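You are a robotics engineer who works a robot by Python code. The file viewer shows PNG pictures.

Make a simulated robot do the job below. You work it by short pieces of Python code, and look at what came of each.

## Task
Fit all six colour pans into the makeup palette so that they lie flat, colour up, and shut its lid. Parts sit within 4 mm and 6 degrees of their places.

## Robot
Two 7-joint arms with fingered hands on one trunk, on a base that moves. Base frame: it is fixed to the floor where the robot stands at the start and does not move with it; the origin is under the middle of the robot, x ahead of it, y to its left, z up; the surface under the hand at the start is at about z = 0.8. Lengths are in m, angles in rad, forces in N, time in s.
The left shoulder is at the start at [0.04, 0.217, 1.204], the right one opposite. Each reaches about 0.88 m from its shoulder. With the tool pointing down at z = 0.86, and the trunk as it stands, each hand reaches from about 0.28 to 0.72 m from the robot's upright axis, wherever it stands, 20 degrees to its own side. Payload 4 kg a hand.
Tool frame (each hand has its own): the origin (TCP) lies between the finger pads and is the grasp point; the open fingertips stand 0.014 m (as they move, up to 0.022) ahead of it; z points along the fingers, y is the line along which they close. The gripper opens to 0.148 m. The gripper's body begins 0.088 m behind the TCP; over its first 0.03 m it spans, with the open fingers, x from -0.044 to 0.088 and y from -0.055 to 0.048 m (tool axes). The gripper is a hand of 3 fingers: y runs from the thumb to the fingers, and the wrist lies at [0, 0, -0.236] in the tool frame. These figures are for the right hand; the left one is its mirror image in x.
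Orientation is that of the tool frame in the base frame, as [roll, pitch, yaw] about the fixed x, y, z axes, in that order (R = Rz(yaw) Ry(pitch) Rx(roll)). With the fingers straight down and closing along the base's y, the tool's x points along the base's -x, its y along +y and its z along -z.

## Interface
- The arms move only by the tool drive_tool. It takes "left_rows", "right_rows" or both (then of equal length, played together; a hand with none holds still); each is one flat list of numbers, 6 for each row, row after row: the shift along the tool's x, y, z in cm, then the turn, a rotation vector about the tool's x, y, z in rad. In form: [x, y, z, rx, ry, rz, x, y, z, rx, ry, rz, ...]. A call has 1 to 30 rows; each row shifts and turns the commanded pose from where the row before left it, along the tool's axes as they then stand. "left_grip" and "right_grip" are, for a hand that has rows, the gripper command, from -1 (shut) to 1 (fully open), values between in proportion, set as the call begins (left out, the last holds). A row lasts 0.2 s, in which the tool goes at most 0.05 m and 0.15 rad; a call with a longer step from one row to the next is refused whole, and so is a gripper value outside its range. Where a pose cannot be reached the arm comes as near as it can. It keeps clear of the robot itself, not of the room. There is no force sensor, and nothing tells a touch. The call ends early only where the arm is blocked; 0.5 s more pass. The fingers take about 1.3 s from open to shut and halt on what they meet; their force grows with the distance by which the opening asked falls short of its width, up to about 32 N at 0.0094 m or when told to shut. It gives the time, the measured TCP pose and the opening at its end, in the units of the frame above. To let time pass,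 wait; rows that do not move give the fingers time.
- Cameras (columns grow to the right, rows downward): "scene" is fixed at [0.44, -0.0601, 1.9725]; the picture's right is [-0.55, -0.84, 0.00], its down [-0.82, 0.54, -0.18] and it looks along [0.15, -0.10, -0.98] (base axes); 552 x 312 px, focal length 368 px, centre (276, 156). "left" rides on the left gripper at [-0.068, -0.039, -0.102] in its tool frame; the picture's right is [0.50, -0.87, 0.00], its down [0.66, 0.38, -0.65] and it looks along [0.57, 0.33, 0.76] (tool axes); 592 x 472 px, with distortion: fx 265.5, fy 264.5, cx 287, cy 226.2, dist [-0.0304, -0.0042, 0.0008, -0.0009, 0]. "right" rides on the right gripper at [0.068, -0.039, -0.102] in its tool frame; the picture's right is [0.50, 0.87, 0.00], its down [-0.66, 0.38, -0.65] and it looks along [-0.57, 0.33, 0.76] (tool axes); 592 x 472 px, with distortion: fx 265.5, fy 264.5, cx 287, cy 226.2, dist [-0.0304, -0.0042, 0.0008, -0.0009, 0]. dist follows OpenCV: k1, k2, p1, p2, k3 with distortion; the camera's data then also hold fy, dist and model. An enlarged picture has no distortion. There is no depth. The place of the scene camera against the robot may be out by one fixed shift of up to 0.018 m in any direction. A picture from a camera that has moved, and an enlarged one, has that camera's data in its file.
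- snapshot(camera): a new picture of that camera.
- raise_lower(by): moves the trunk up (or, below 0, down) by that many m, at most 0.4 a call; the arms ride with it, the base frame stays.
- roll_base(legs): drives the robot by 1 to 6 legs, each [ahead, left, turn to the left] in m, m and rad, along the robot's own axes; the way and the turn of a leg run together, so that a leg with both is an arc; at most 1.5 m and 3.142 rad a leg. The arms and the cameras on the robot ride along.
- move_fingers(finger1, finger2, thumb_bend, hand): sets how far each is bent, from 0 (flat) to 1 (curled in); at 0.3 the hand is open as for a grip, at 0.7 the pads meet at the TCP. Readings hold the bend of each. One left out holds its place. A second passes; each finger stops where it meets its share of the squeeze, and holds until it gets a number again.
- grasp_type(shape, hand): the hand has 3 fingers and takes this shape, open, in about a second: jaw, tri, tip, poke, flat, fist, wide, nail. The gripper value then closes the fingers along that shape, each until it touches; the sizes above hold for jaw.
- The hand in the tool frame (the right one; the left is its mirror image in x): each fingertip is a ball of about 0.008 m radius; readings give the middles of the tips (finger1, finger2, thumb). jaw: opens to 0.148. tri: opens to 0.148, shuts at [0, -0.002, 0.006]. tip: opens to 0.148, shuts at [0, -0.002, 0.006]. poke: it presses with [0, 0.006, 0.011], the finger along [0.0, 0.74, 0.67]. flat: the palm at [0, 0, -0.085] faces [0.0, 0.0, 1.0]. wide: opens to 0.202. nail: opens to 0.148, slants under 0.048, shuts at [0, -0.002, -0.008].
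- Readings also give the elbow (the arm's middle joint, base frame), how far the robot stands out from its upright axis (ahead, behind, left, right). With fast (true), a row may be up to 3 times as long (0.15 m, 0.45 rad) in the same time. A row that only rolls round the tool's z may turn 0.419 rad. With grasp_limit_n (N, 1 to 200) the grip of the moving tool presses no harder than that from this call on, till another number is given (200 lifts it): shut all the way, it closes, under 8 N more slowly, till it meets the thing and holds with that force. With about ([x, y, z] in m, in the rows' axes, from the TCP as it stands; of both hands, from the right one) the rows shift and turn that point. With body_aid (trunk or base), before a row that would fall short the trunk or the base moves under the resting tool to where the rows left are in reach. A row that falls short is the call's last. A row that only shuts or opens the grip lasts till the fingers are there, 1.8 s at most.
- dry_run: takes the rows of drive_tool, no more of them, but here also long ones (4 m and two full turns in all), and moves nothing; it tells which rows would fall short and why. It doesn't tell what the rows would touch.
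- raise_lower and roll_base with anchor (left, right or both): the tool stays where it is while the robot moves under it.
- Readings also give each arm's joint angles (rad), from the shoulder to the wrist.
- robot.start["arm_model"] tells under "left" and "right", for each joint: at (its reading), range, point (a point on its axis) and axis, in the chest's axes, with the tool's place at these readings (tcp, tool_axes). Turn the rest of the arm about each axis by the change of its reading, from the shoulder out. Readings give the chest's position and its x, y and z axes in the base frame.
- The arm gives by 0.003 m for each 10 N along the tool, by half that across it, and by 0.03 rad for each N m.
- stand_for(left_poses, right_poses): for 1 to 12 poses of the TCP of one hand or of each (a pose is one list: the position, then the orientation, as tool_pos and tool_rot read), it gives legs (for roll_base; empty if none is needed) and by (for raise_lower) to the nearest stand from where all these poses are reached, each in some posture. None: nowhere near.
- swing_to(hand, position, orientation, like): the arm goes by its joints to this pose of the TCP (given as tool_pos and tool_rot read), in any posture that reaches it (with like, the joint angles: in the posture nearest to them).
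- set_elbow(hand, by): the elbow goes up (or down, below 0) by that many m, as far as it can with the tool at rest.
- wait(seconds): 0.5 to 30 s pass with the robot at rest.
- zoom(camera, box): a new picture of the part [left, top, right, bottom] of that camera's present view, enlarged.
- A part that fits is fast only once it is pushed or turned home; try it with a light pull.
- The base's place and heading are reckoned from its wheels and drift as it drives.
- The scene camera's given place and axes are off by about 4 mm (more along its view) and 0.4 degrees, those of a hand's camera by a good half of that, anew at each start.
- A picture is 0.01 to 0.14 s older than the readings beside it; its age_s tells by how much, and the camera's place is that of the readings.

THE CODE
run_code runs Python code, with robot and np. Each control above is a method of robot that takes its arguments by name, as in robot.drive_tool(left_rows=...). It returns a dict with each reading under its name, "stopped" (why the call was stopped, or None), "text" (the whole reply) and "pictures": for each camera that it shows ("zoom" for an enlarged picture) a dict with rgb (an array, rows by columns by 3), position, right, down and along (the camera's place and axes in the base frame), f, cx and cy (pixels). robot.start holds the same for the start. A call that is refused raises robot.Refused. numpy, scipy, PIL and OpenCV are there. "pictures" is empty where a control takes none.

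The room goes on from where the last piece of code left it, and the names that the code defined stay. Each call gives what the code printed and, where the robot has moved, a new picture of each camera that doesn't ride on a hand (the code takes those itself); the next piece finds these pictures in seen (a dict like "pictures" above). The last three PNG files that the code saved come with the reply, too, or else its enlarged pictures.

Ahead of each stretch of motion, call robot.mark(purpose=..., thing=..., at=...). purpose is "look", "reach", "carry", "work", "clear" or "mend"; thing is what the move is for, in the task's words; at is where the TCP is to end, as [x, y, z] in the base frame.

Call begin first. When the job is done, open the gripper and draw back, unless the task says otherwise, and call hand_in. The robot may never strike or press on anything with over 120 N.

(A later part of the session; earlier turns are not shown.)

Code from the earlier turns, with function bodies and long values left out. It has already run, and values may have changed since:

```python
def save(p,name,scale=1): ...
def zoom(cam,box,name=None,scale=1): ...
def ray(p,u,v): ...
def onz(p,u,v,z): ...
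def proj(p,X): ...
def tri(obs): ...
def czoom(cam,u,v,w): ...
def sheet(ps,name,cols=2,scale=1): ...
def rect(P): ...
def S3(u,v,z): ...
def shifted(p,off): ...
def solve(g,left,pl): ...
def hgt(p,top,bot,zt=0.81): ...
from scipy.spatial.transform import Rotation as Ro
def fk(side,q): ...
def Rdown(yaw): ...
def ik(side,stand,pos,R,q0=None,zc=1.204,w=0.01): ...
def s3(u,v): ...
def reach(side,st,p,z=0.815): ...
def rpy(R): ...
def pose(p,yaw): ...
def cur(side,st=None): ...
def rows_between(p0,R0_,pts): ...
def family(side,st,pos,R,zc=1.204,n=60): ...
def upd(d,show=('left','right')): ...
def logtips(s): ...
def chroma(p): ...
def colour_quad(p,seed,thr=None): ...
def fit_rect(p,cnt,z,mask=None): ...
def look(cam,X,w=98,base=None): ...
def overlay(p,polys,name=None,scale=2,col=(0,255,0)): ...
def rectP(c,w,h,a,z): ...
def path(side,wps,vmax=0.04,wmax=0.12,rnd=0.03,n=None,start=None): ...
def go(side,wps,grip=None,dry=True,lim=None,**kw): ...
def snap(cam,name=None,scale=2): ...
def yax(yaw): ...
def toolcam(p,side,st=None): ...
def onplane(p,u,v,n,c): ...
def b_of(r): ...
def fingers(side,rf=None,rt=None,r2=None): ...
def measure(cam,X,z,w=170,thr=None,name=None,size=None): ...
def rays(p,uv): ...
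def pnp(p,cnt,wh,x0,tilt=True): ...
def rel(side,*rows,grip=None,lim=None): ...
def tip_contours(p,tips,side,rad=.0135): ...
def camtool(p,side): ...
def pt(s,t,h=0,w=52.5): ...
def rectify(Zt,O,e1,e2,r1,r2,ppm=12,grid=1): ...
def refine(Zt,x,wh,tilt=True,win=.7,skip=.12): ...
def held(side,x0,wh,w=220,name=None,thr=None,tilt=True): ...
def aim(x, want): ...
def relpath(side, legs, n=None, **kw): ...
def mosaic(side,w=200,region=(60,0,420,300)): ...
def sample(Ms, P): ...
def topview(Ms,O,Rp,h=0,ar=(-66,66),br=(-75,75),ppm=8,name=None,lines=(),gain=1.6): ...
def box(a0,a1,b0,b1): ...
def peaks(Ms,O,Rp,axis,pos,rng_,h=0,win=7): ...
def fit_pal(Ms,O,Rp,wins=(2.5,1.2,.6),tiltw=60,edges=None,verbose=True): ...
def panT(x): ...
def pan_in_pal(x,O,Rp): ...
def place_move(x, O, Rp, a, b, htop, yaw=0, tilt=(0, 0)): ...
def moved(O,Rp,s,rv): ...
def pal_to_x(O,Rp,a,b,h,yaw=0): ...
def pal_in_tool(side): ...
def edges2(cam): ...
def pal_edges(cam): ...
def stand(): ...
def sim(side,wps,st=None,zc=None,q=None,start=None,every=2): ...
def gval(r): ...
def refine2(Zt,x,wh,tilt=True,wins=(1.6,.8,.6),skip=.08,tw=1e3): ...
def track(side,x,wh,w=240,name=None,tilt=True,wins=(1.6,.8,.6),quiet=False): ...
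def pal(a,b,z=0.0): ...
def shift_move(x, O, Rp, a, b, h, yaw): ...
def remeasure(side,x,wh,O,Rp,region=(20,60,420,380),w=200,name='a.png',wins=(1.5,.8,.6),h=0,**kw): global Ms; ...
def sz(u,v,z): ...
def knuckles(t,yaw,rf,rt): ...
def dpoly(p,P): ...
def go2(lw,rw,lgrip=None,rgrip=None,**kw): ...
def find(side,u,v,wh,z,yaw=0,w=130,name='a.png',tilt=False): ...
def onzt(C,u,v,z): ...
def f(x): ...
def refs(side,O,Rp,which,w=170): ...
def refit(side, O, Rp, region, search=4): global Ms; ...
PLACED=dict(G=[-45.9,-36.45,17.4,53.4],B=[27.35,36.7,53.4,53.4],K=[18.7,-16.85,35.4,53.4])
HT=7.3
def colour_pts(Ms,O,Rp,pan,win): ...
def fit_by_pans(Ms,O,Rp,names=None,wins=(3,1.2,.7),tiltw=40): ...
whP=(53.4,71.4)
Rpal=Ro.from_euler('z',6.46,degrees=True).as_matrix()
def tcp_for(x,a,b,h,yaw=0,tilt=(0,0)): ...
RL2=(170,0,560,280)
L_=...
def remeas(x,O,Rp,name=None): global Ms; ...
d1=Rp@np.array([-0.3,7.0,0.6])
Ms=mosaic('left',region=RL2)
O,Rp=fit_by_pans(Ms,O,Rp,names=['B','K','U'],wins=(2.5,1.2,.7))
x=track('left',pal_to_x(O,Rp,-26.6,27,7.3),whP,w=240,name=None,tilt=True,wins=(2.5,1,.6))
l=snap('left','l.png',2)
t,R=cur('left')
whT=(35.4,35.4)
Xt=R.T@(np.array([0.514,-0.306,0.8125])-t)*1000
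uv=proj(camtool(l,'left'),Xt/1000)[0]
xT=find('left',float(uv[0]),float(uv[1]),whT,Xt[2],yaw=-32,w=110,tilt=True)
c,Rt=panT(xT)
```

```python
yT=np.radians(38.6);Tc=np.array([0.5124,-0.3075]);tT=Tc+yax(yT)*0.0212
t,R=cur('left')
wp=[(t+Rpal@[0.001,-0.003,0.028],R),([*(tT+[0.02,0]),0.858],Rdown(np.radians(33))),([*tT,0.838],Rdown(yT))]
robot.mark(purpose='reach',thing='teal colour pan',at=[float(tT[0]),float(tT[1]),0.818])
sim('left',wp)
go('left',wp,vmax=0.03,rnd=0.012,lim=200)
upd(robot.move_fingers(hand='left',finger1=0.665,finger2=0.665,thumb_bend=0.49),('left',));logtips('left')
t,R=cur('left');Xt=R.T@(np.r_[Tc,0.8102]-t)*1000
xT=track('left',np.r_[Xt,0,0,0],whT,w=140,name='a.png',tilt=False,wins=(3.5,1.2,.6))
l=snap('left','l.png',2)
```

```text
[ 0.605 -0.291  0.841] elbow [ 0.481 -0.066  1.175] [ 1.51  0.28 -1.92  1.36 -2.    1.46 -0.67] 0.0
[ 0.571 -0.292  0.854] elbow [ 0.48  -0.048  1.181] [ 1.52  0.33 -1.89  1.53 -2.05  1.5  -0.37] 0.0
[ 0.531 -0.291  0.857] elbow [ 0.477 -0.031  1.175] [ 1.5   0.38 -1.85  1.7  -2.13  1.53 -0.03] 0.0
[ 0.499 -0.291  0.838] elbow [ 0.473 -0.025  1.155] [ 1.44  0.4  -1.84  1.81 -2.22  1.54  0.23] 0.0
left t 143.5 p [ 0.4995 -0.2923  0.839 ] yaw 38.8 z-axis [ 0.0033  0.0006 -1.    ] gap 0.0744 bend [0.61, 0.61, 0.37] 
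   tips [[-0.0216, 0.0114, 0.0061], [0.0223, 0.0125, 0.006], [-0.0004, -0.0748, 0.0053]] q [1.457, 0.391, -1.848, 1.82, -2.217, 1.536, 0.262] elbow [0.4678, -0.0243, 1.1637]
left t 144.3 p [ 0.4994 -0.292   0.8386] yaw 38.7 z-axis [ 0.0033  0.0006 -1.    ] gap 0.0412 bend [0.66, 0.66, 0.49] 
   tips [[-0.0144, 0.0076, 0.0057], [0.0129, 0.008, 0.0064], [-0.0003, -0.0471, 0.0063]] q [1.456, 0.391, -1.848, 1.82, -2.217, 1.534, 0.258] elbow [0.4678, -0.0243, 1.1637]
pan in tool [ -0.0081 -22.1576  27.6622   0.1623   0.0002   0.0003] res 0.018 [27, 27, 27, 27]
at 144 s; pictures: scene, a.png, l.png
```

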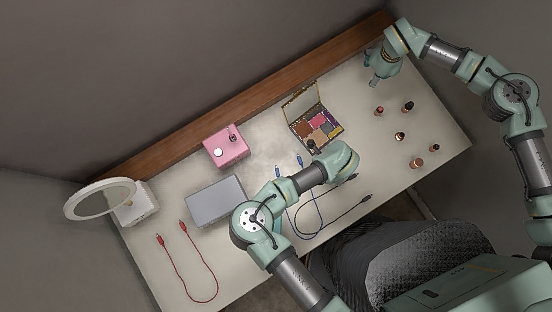

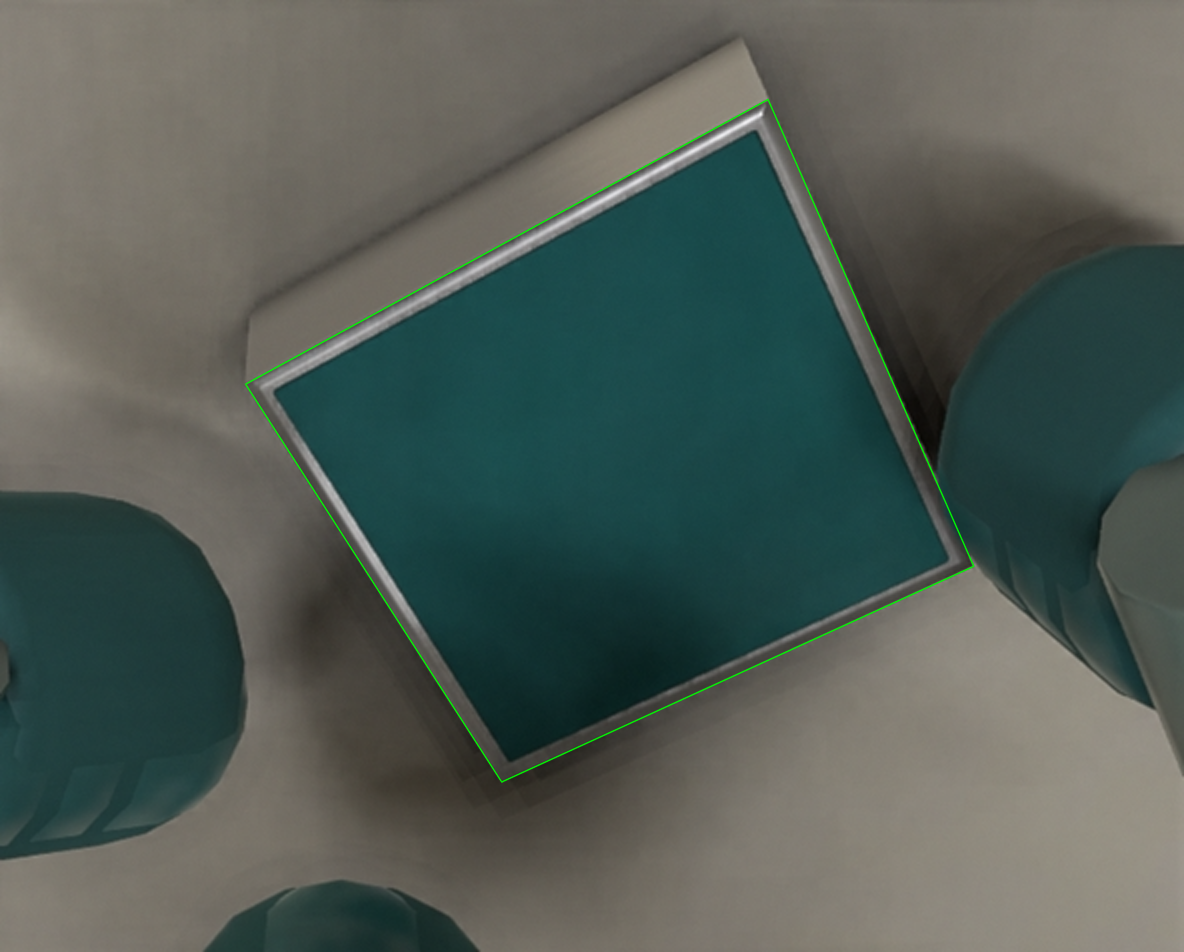

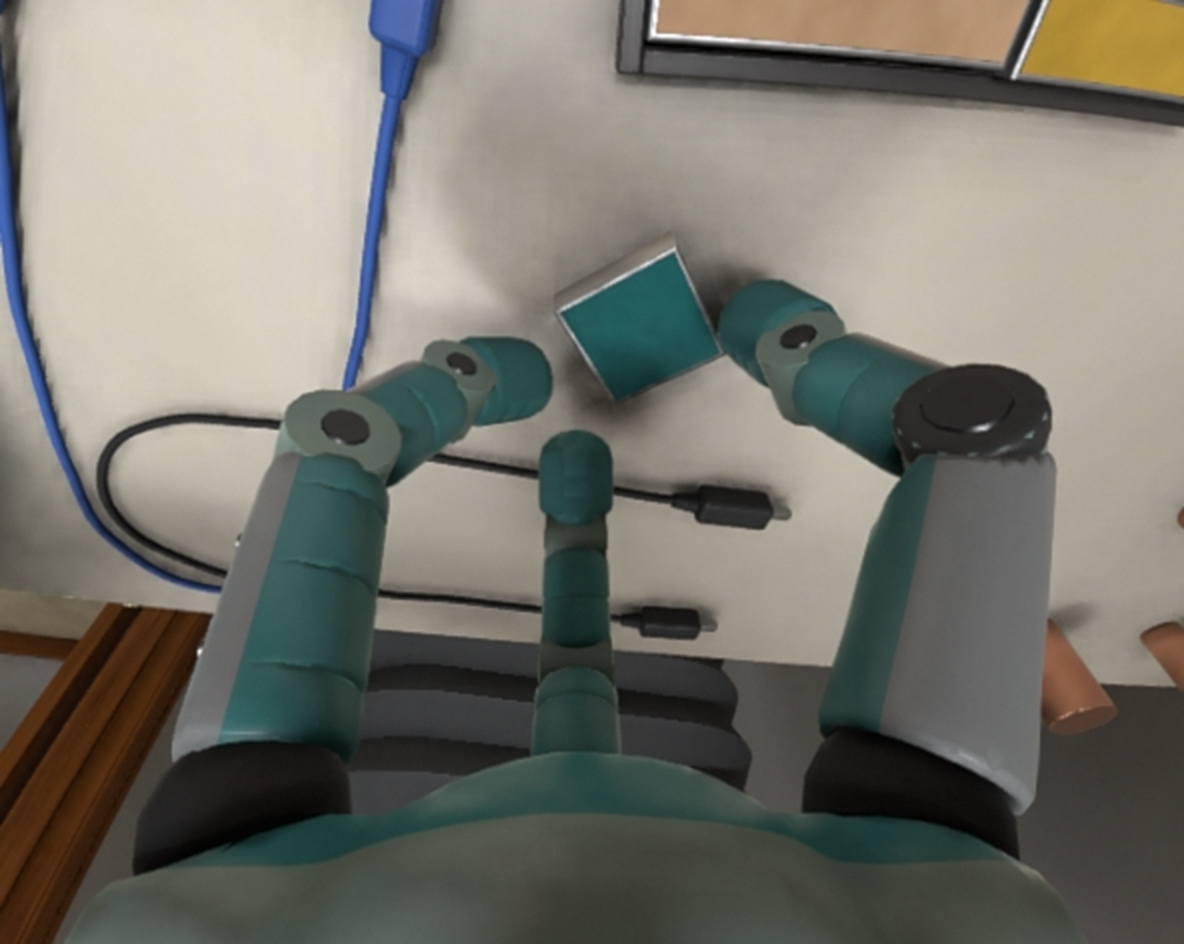

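```python
s_,da=aim(xT,(-0.3,-20.2,7.2,0));print(s_,da)
rel('left',(s_[0],s_[1],s_[2]*.25,0,0,da),(0,0,s_[2]*.4),(0,0,s_[2]*.35),(0,0,0),(0,0,0),lim=6)
xT=track('left',np.r_[-.3,-20.2,7.2,0,0,0],whT,w=150,name='a.png',tilt=True,wins=(2,1,.6))
```

```text
[ 0.2347 -1.9568 20.4622] 0.16232204332028702
left t 145.5 p [ 0.5025 -0.2917  0.8182] yaw 38.7 z-axis [ 0.0033  0.0006 -1.    ] gap 0.0413 bend [0.66, 0.66, 0.49] 
   tips [[-0.0134, 0.0079, 0.0058], [0.0129, 0.008, 0.0064], [-0.0003, -0.0471, 0.0063]] q [1.419, 0.38, -1.861, 1.782, -2.238, 1.506, 0.257] elbow [0.4705, -0.0296, 1.1462]
pan in tool [  0.5434 -20.099    7.3426   0.0824   0.223    0.0197] res 0.002 [27, 27, 27, 27]
at 145 s; pictures: scene, a.png
```

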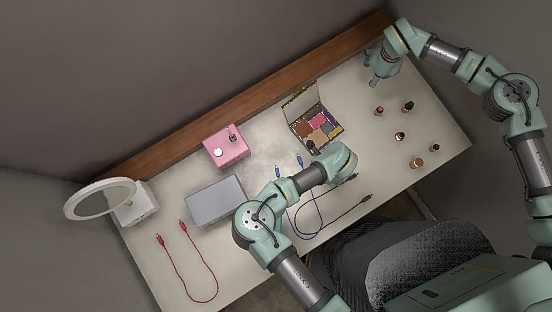

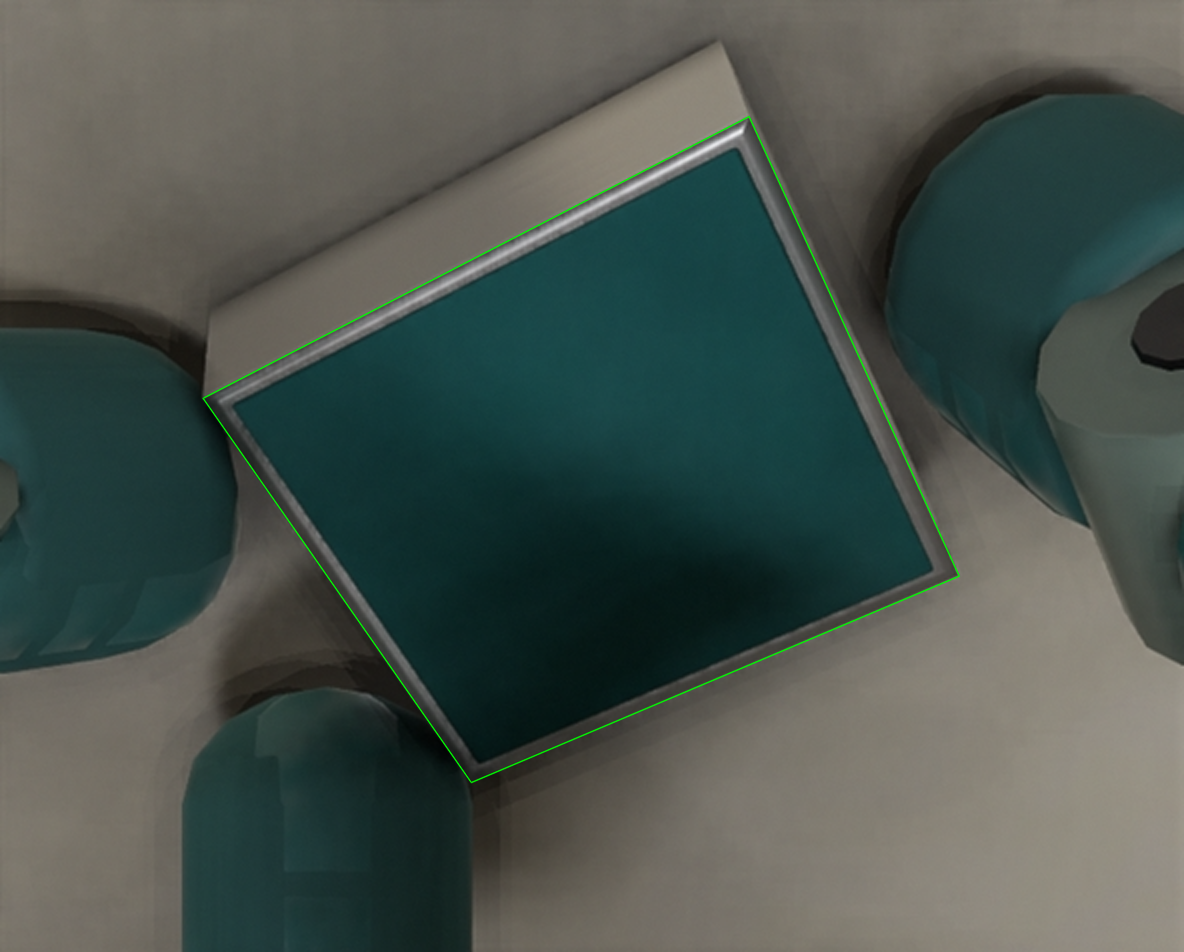

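```python
fingers('left',rt=0.0372)
xT=track('left',np.r_[.4,-16.8,7.3,0,0,0],whT,w=150,name='a.png',tilt=True,wins=(2.5,1,.6))
```

```text
left t 146.8 p [ 0.5025 -0.2918  0.8183] yaw 38.7 z-axis [ 0.0033  0.0006 -1.    ] gap 0.0341 bend [0.65, 0.66, 0.54] 
   tips [[-0.014, 0.0091, 0.0067], [0.0122, 0.0098, 0.0053], [0.0, -0.0387, 0.0066]] q [1.419, 0.38, -1.861, 1.782, -2.238, 1.506, 0.257] elbow [0.4705, -0.0296, 1.1462]
pan in tool [  0.4161 -15.8541   7.4803   0.4285   0.3608   0.0287] res 0.002 [27, 27, 20, 18]
at 147 s; pictures: scene, a.png
```

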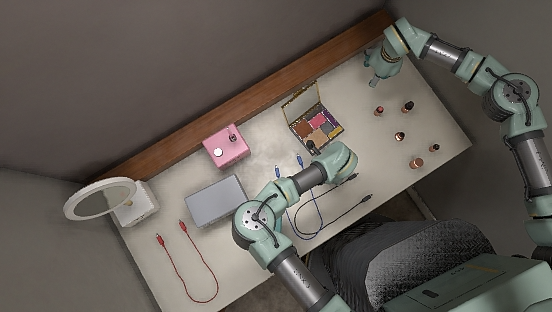

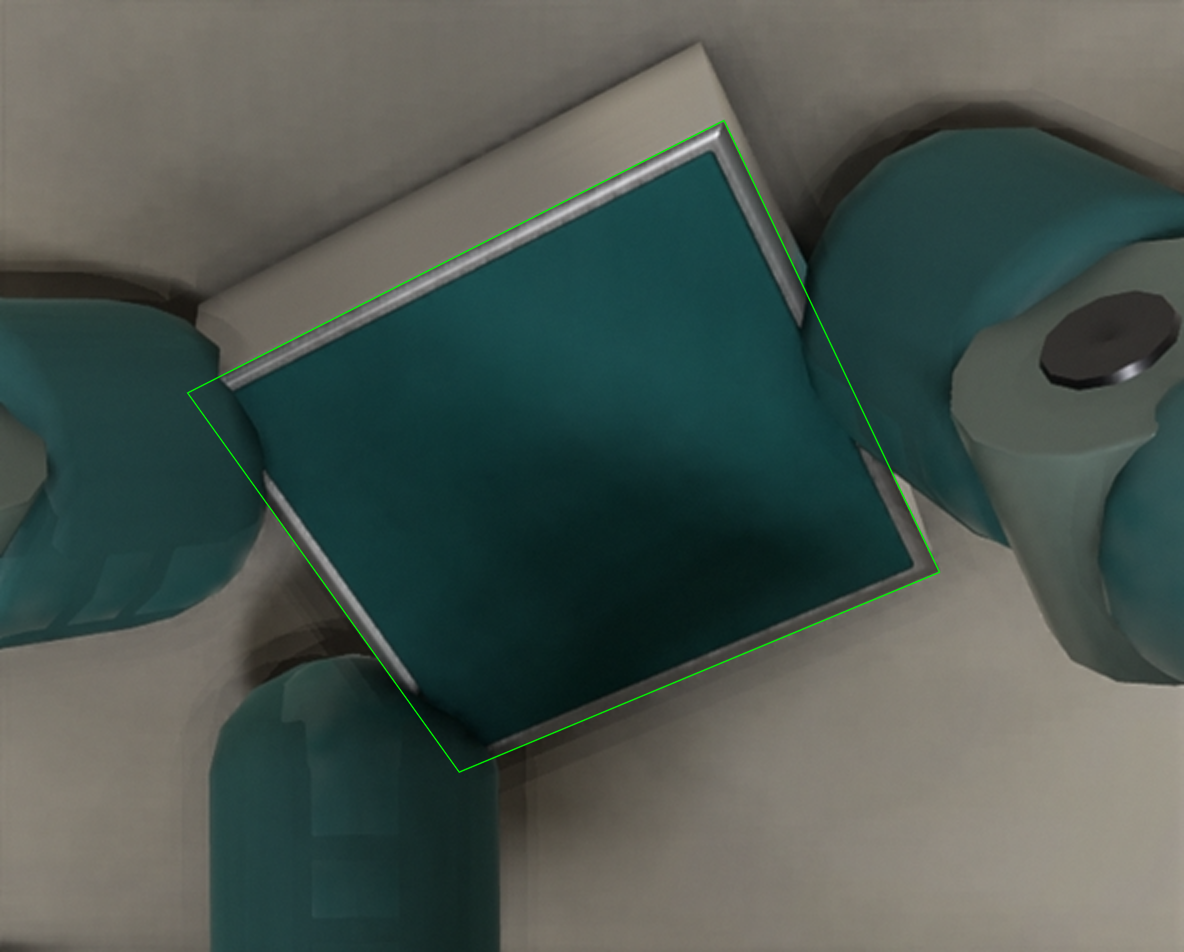

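```python
robot.mark(purpose='carry',thing='teal colour pan',at=[0.618,-0.364,0.833])
rel('left',(0,0,-4),(0,0,-7),(0,0,-7))
xT=track('left',xT,whT,w=150,name='a.png',tilt=True,wins=(2.5,1,.6))
```

```text
left t 148.0 p [ 0.499  -0.2932  0.8349] yaw 38.7 z-axis [ 0.0033  0.0006 -1.    ] gap 0.0341 bend [0.65, 0.66, 0.54] 
   tips [[-0.0146, 0.0077, 0.0066], [0.0122, 0.0098, 0.0053], [0.0, -0.0387, 0.0066]] q [1.452, 0.387, -1.848, 1.812, -2.218, 1.531, 0.257] elbow [0.4703, -0.0251, 1.1576]
pan in tool [  0.4951 -16.0443   7.7353   0.2474   0.9064   0.3542] res 0.002 [27, 27, 18, 18]
at 148 s; pictures: scene, a.png
```

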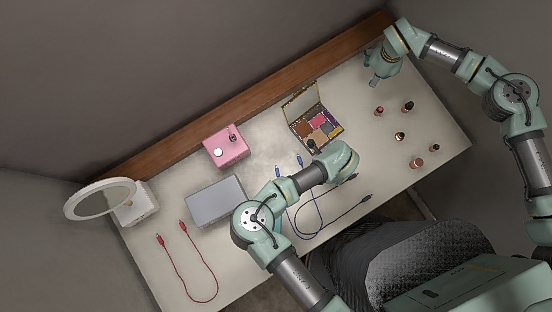

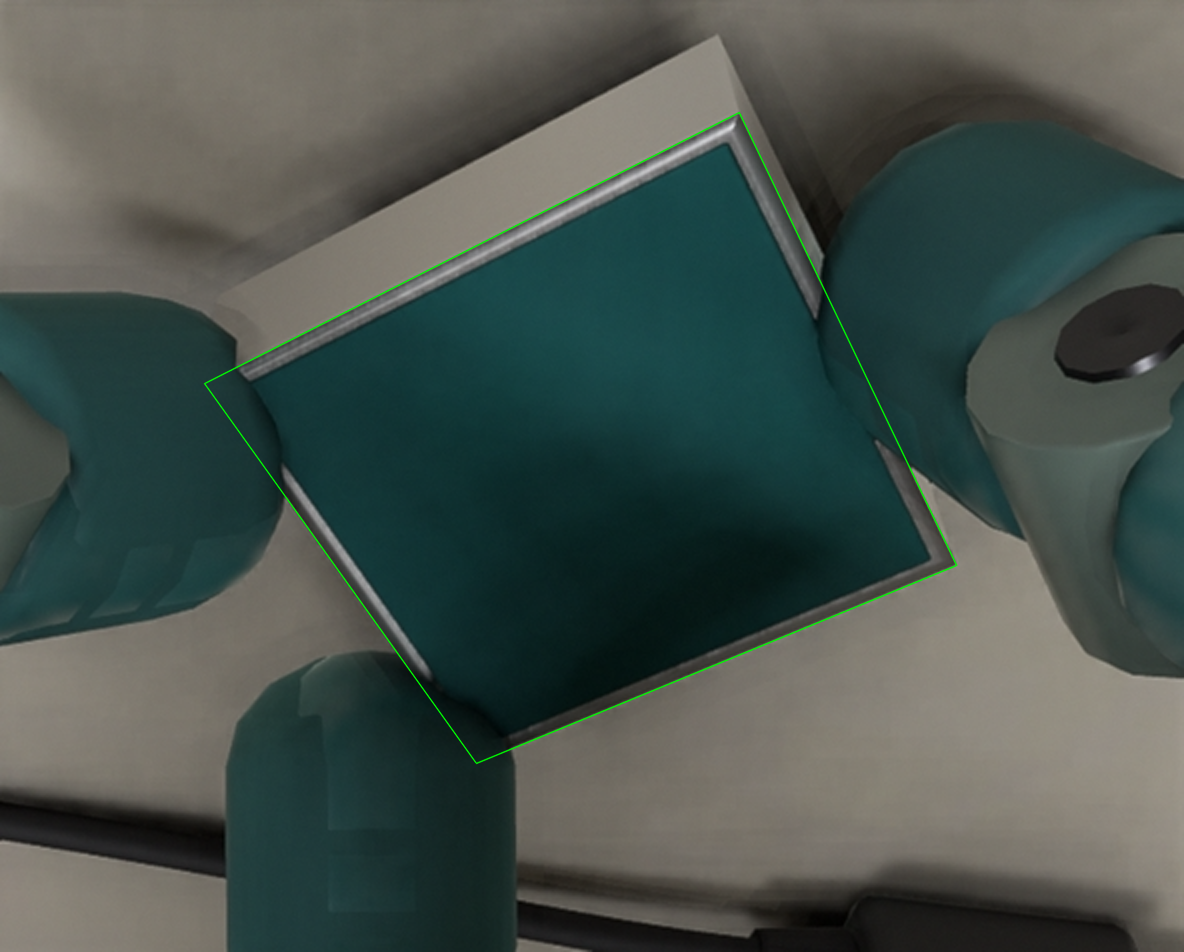

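```python
Opal=np.array([0.6351,-0.3506,0.8093]);Rpal=Ro.from_euler('z',6.25,degrees=True).as_matrix()
tH,RH=tcp_for(xT,-18.5,-27.2,25.5,0,(0,0));print(tH)
wp=[([0.525,-0.308,0.853],Rdown(np.radians(32))),(tH+[-0.012,0.006,0.011],RH),(tH,RH)]
go('left',wp,vmax=0.025,wmax=0.1,rnd=0.012)
L_=box(-54.5,54.5,-63.4,63.4)
for k,(a,b,da,db,*_) in PLACED.items(): L_+=box(a-da/2,a+da/2,b-db/2,b+db/2)
RL3=(110,0,520,330)
def remeasT(x,O,Rp,name=None,wins=(2.5,1.2,.7)):
    global Ms
    x=track('left',x,whT,w=150,name=None,tilt=True,wins=(1.5,.8,.6))
    Ms=mosaic('left',region=RL3)
    O,Rp=fit_by_pans(Ms,O,Rp,names=['G','B','K','U','P'],wins=wins)
    print('pan in pal',pan_in_pal(x,O,Rp))
    if name: topview(Ms,O,Rp,HT,name=name,lines=L_)
    return x,O,Rp
t,R=cur('left');O=R.T@(Opal-t)*1000;Rp=R.T@Rpal
xT,O,Rp=remeasT(xT,O,Rp,'c.png',wins=(3.5,1.5,.7))
l=snap('left','l.png',2)
```

```text
[ 0.6183 -0.3638  0.8428]
left t 150.2 p [ 0.6187 -0.3645  0.8434] yaw 6.3 z-axis [ 0.0078  0.0206 -0.9998] gap 0.034 bend [0.65, 0.66, 0.54] 
   tips [[-0.0146, 0.0077, 0.0066], [0.0122, 0.0098, 0.0053], [0.0, -0.0387, 0.0066]] q [1.494, 0.079, -1.892, 1.1, -1.941, 1.491, -0.737] elbow [0.4749, -0.138, 1.1703]
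pan in tool [  0.5368 -16.005    7.8946   0.2505   0.9349   0.3332] res 0.017 [27, 27, 19, 18]
O [-18.2124  10.0508  35.7626] up [-0.0055  0.0202 -0.9998] {'Ba+': (19, 0.04), 'Bb+': (17, 0.02), 'Bb-': (20, -0.01), 'Ka+': (20, -0.0), 'Ka-': (20, 0.0), 'Kb+': (13, -0.0), 'Kb-': (13, 0.0), 'Ua+': (8, -0.09), 'Ub+': (22, -0.02), 'Ub-': (23, 0.03), 'Pa+': (1, 0.04), 'Pa-': (5, -0.04)}
pan in pal (array([-18.8317, -26.6599,  27.2339]), np.float64(-0.10083561120349378), array([ 0.0211, -0.2213]))
at 150 s; pictures: scene, c.png, l.png
```

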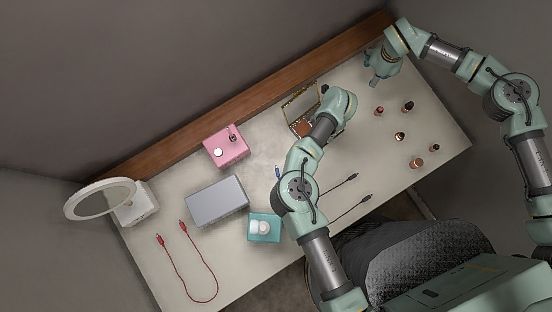

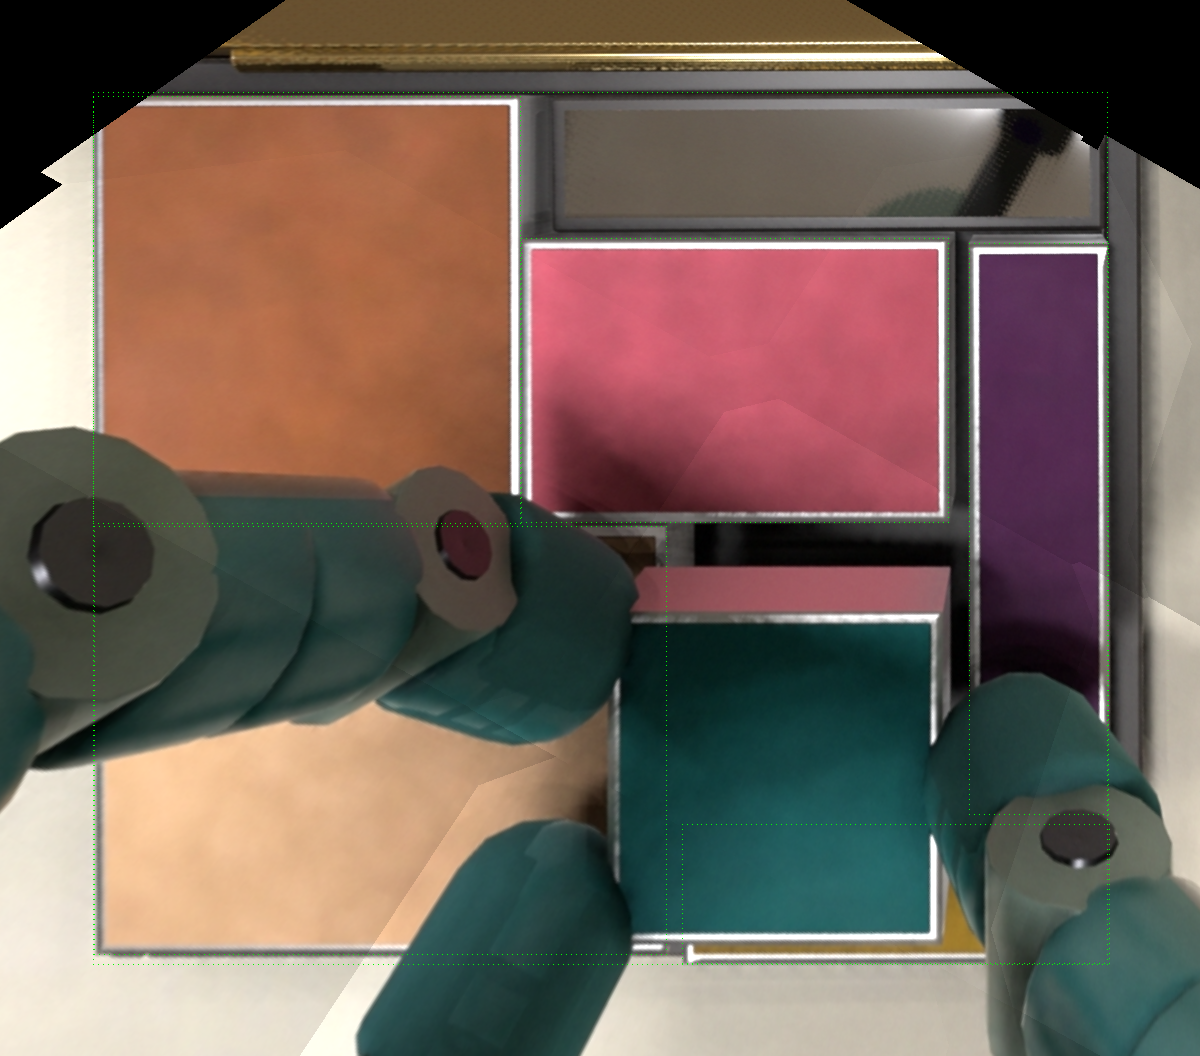

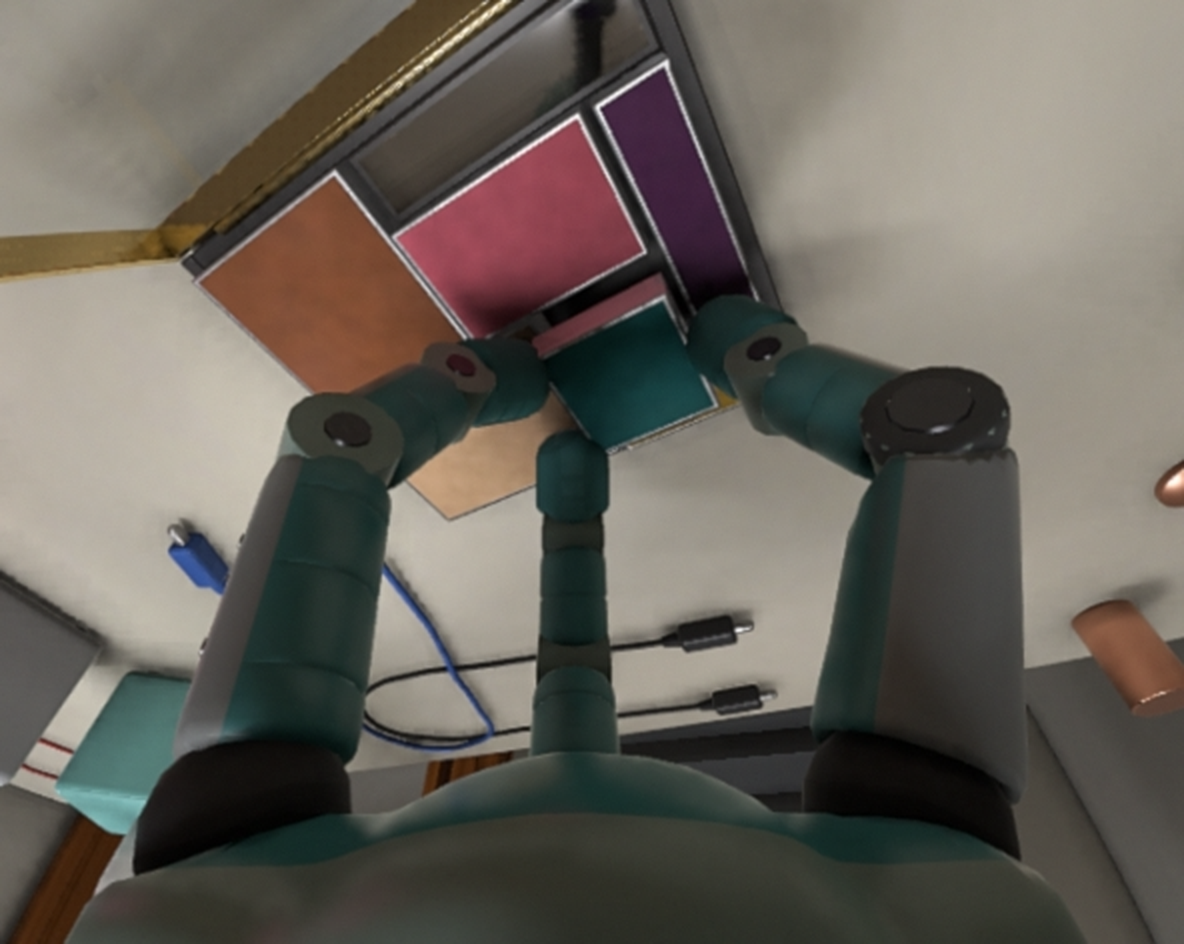

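```python
s_,rv=shift_move(xT,O,Rp,-18.5,-27.1,19.8,0);print(s_,rv)
rel('left',(s_[0],s_[1],s_[2]*.3),(0,0,s_[2]*.4),(0,0,s_[2]*.3),(0,0,0),(0,0,0))
O,Rp=moved(O,Rp,s_,[0,0,0])
xT,O,Rp=remeasT(xT,O,Rp,'c.png')
```

```text
[-0.2622 -0.5901  7.425 ] [-0.0006  0.002  -0.1008]
left t 151.2 p [ 0.6193 -0.3654  0.8371] yaw 6.3 z-axis [ 0.0078  0.0206 -0.9998] gap 0.034 bend [0.65, 0.66, 0.54] 
   tips [[-0.0146, 0.0077, 0.0066], [0.0122, 0.0098, 0.0053], [0.0, -0.0387, 0.0066]] q [1.48, 0.07, -1.895, 1.077, -1.943, 1.482, -0.744] elbow [0.4737, -0.1433, 1.1637]
pan in tool [  0.5314 -16.0062   7.8924   0.2684   0.89     0.3413] res 0.019 [27, 27, 19, 18]
O [-16.8082  11.8742  28.6894] up [-0.0064  0.0205 -0.9998] {'Ga-': (16, -0.01), 'Gb+': (4, -0.15), 'Ba+': (16, 0.06), 'Bb+': (11, -0.02), 'Bb-': (18, -0.0), 'Ka+': (20, -0.0), 'Ka-': (15, 0.0), 'Kb+': (11, -0.0), 'Kb-': (13, -0.0), 'Ua+': (8, -0.1), 'Ub+': (19, -0.0), 'Ub-': (20, 0.03), 'Pa-': (4, -0.07)}
pan in pal (array([-17.3722, -28.3605,  20.1093]), np.float64(-0.06645119275193505), array([-0.0241, -0.2857]))
at 151 s; pictures: scene, c.png
```

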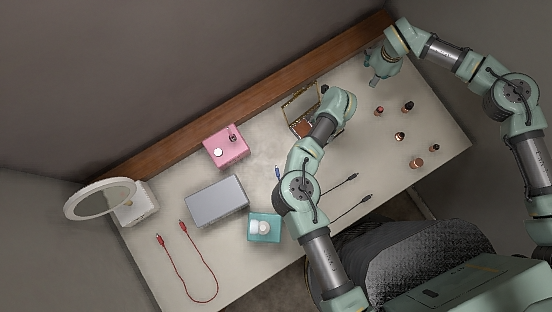

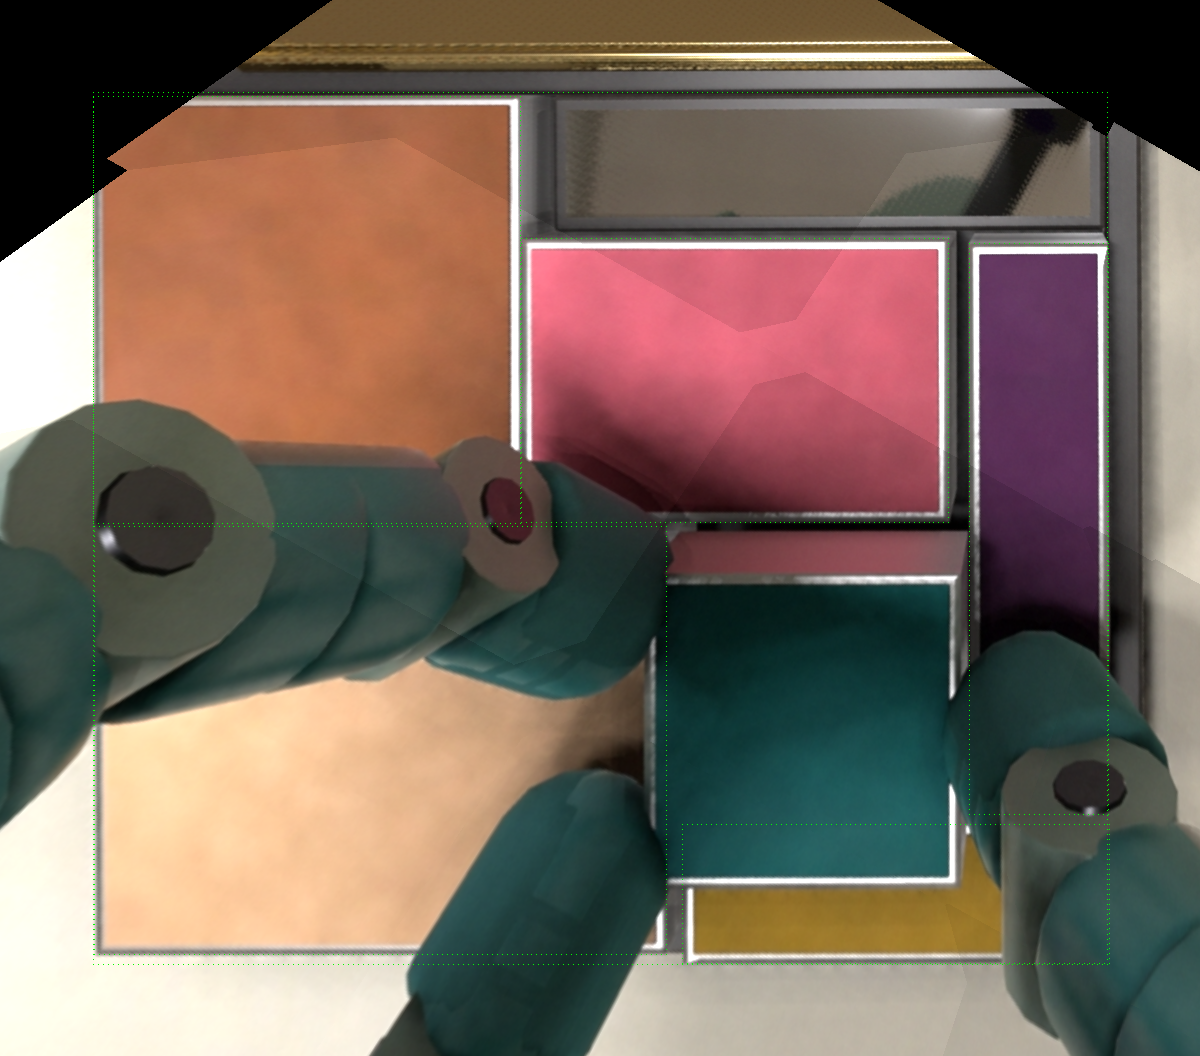

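```python
s_,rv=shift_move(xT,O,Rp,-18.3,-26.8,19.3,0);print(s_,rv)
rel('left',s_*.6,s_*.4,(0,0,0),(0,0,0))
O,Rp=moved(O,Rp,s_,[0,0,0])
xT,O,Rp=remeasT(xT,O,Rp,None)
```

```text
[0.946  1.5474 0.8352] [-0.0004  0.0014 -0.0664]
left t 152.1 p [ 0.6192 -0.3631  0.8354] yaw 6.3 z-axis [ 0.0092  0.0167 -0.9998] gap 0.034 bend [0.65, 0.66, 0.54] 
   tips [[-0.0146, 0.0077, 0.0066], [0.0122, 0.0098, 0.0053], [0.0, -0.0387, 0.0066]] q [1.478, 0.075, -1.895, 1.086, -1.946, 1.478, -0.738] elbow [0.4741, -0.1407, 1.1631]
pan in tool [  0.5362 -16.0059   7.902    0.2622   0.9143   0.3443] res 0.003 [27, 27, 19, 18]
O [-17.585   10.1046  27.4503] up [-0.0061  0.0207 -0.9998] {'Ga+': (1, -0.51), 'Ga-': (15, -0.02), 'Gb+': (4, -0.13), 'Ba+': (16, 0.06), 'Bb+': (11, -0.01), 'Bb-': (18, -0.01), 'Ka+': (20, -0.0), 'Ka-': (16, 0.01), 'Kb+': (11, 0.0), 'Kb-': (13, 0.0), 'Ua+': (8, -0.09), 'Ub+': (20, -0.02), 'Ub-': (21, 0.04), 'Pa-': (3, -0.05)}
pan in pal (array([-18.156 , -26.5649,  18.893 ]), np.float64(-0.08018792094625302), array([-0.0049, -0.2711]))
at 152 s; pictures: scene, 787_zoom.png, 788_zoom.png, 789_zoom.png
```

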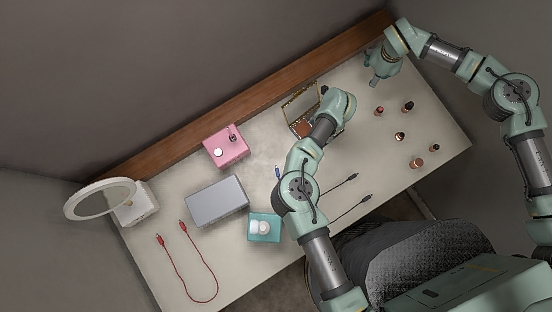

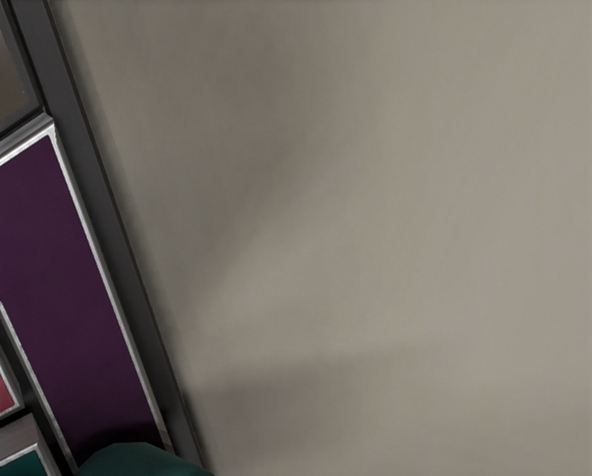

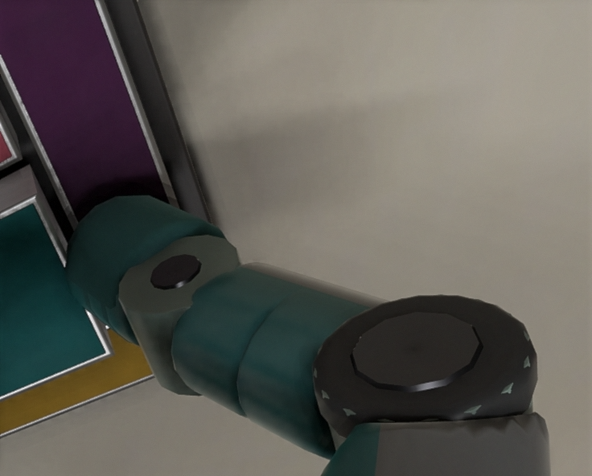

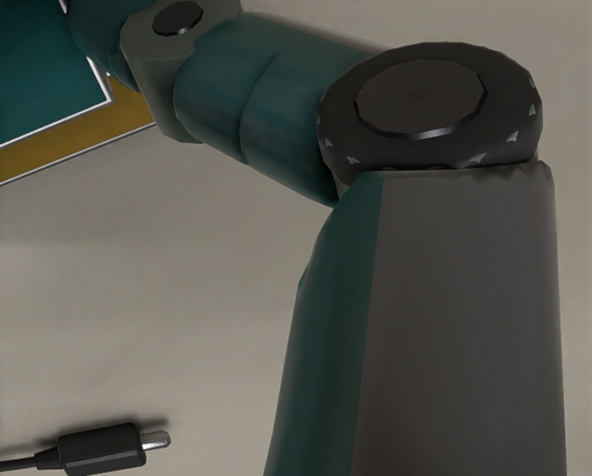

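```python
s_,rv=shift_move(xT,O,Rp,-18.3,-26.7,16.3,0);print(s_)
rel('left',s_*.5,s_*.5,(0,0,0),(0,0,0))
O,Rp=moved(O,Rp,s_,[0,0,0])
xT,O,Rp=remeasT(xT,O,Rp,'c.png')
```

```text
[ 0.1825 -0.1876  2.5886]
left t 153.0 p [ 0.6182 -0.3629  0.8336] yaw 6.3 z-axis [ 0.0092  0.0167 -0.9998] gap 0.034 bend [0.65, 0.66, 0.54] 
   tips [[-0.0146, 0.0077, 0.0066], [0.0122, 0.0098, 0.0053], [0.0, -0.0387, 0.0066]] q [1.473, 0.075, -1.897, 1.084, -1.948, 1.473, -0.737] elbow [0.4748, -0.1398, 1.1632]
pan in tool [  0.5299 -16.0005   7.8857   0.2685   0.9035   0.3298] res 0.004 [27, 27, 19, 18]
O [-18.1005  10.1469  24.6687] up [-0.0057  0.0207 -0.9998] {'Ga-': (15, -0.01), 'Gb+': (5, -0.12), 'Ba+': (14, 0.06), 'Bb+': (10, -0.01), 'Bb-': (17, -0.03), 'Ka+': (20, -0.0), 'Ka-': (15, -0.0), 'Kb+': (11, 0.01), 'Kb-': (13, -0.0), 'Ua+': (8, -0.1), 'Ub+': (19, -0.0), 'Ub-': (21, 0.04), 'Pa-': (3, -0.04)}
pan in pal (array([-18.6314, -26.5527,  16.1331]), np.float64(-0.06474718231797993), array([ 0.0044, -0.2797]))
at 153 s; pictures: scene, c.png
```

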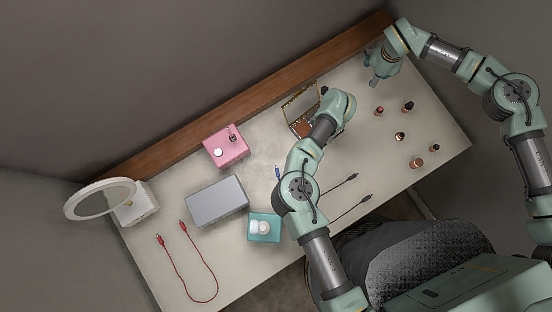

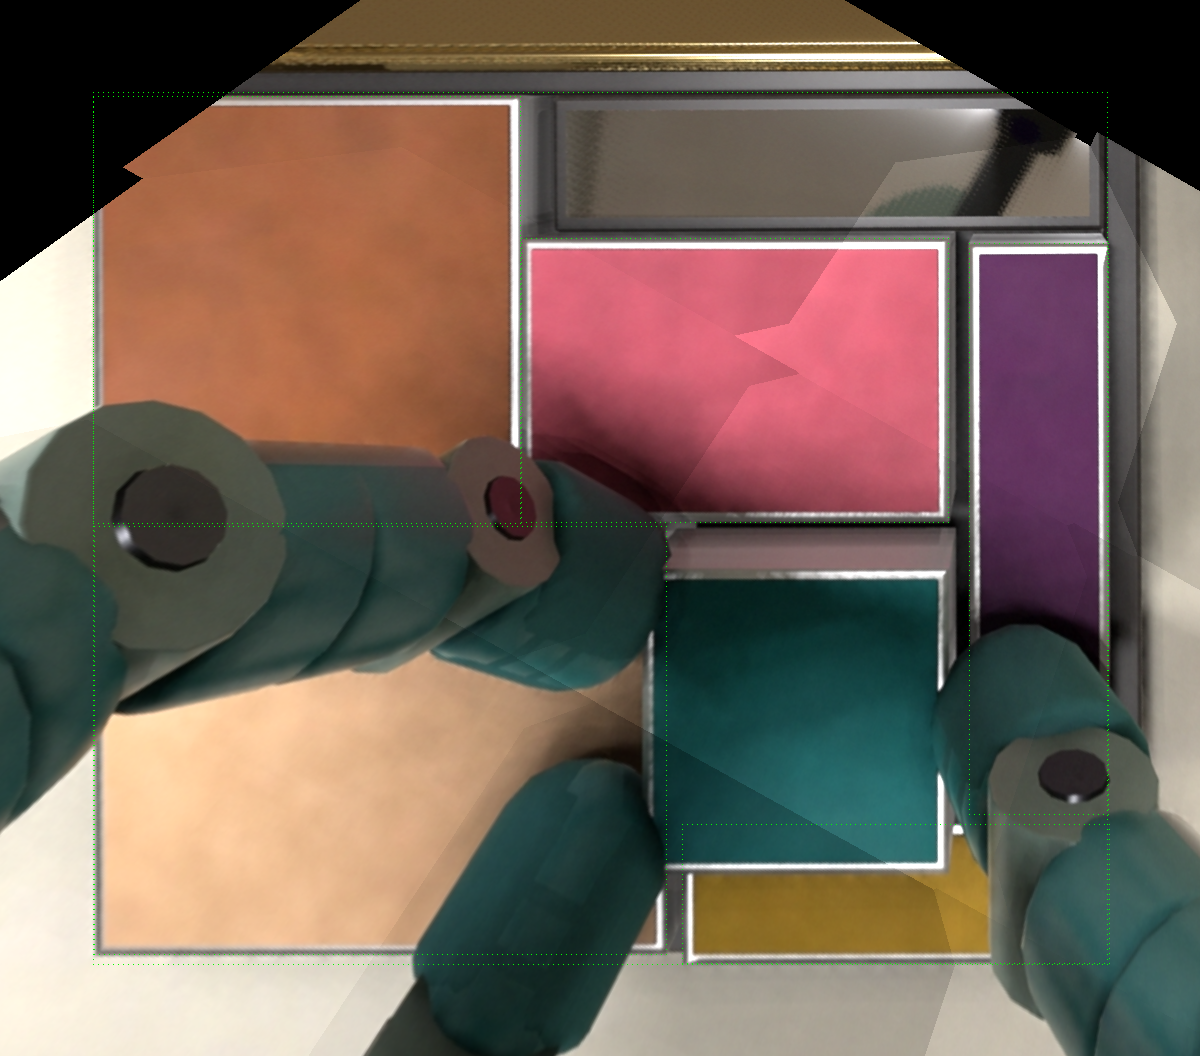

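```python
robot.mark(purpose='clear',thing='teal colour pan',at=[0.618,-0.363,0.834])
fingers('left',rf=0.025,rt=0.047)
Ms=mosaic('left',region=RL3)
O,Rp=fit_by_pans(Ms,O,Rp,names=['G','B','K','U','P'],wins=(2.5,1.2,.7))
topview(Ms,O,Rp,HT,name='c.png',lines=L_);
xT=track('left',pal_to_x(O,Rp,-18.3,-27.2,7.3),whT,w=150,name='a.png',tilt=True,wins=(2.5,1,.6));print(pan_in_pal(xT,O,Rp))
```

```text
left t 154.5 p [ 0.6182 -0.3628  0.8333] yaw 6.2 z-axis [ 0.0088  0.0207 -0.9997] gap 0.0493 bend [0.62, 0.62, 0.48] 
   tips [[-0.0199, 0.0118, 0.0071], [0.0203, 0.0121, 0.0056], [0.0005, -0.0506, 0.006]] q [1.473, 0.075, -1.897, 1.082, -1.948, 1.473, -0.737] elbow [0.4736, -0.1422, 1.1616]
O [-18.0567  10.0391  24.4151] up [-0.0063  0.0205 -0.9998] {'Ga+': (12, 0.03), 'Ga-': (20, -0.02), 'Gb+': (8, -0.07), 'Ba+': (14, 0.08), 'Bb+': (7, -0.0), 'Bb-': (15, -0.02), 'Ka+': (20, -0.0), 'Ka-': (15, -0.0), 'Kb+': (8, 0.0), 'Kb-': (13, 0.0), 'Ua+': (8, -0.11), 'Ua-': (4, -0.14), 'Ub+': (27, 0.0), 'Ub-': (19, 0.08), 'Pa-': (3, -0.05), 'Pb-': (20, 0.0)}
pan in tool [  0.4232 -16.9911  16.497    1.5851   1.2527   0.4278] res 0.001 [27, 27, 27, 27]
(array([-18.4472, -27.2406,   7.2449]), np.float64(-1.4099382822273137), array([0.0642, 0.078 ]))
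at 154 s; pictures: scene, c.png, a.png
```

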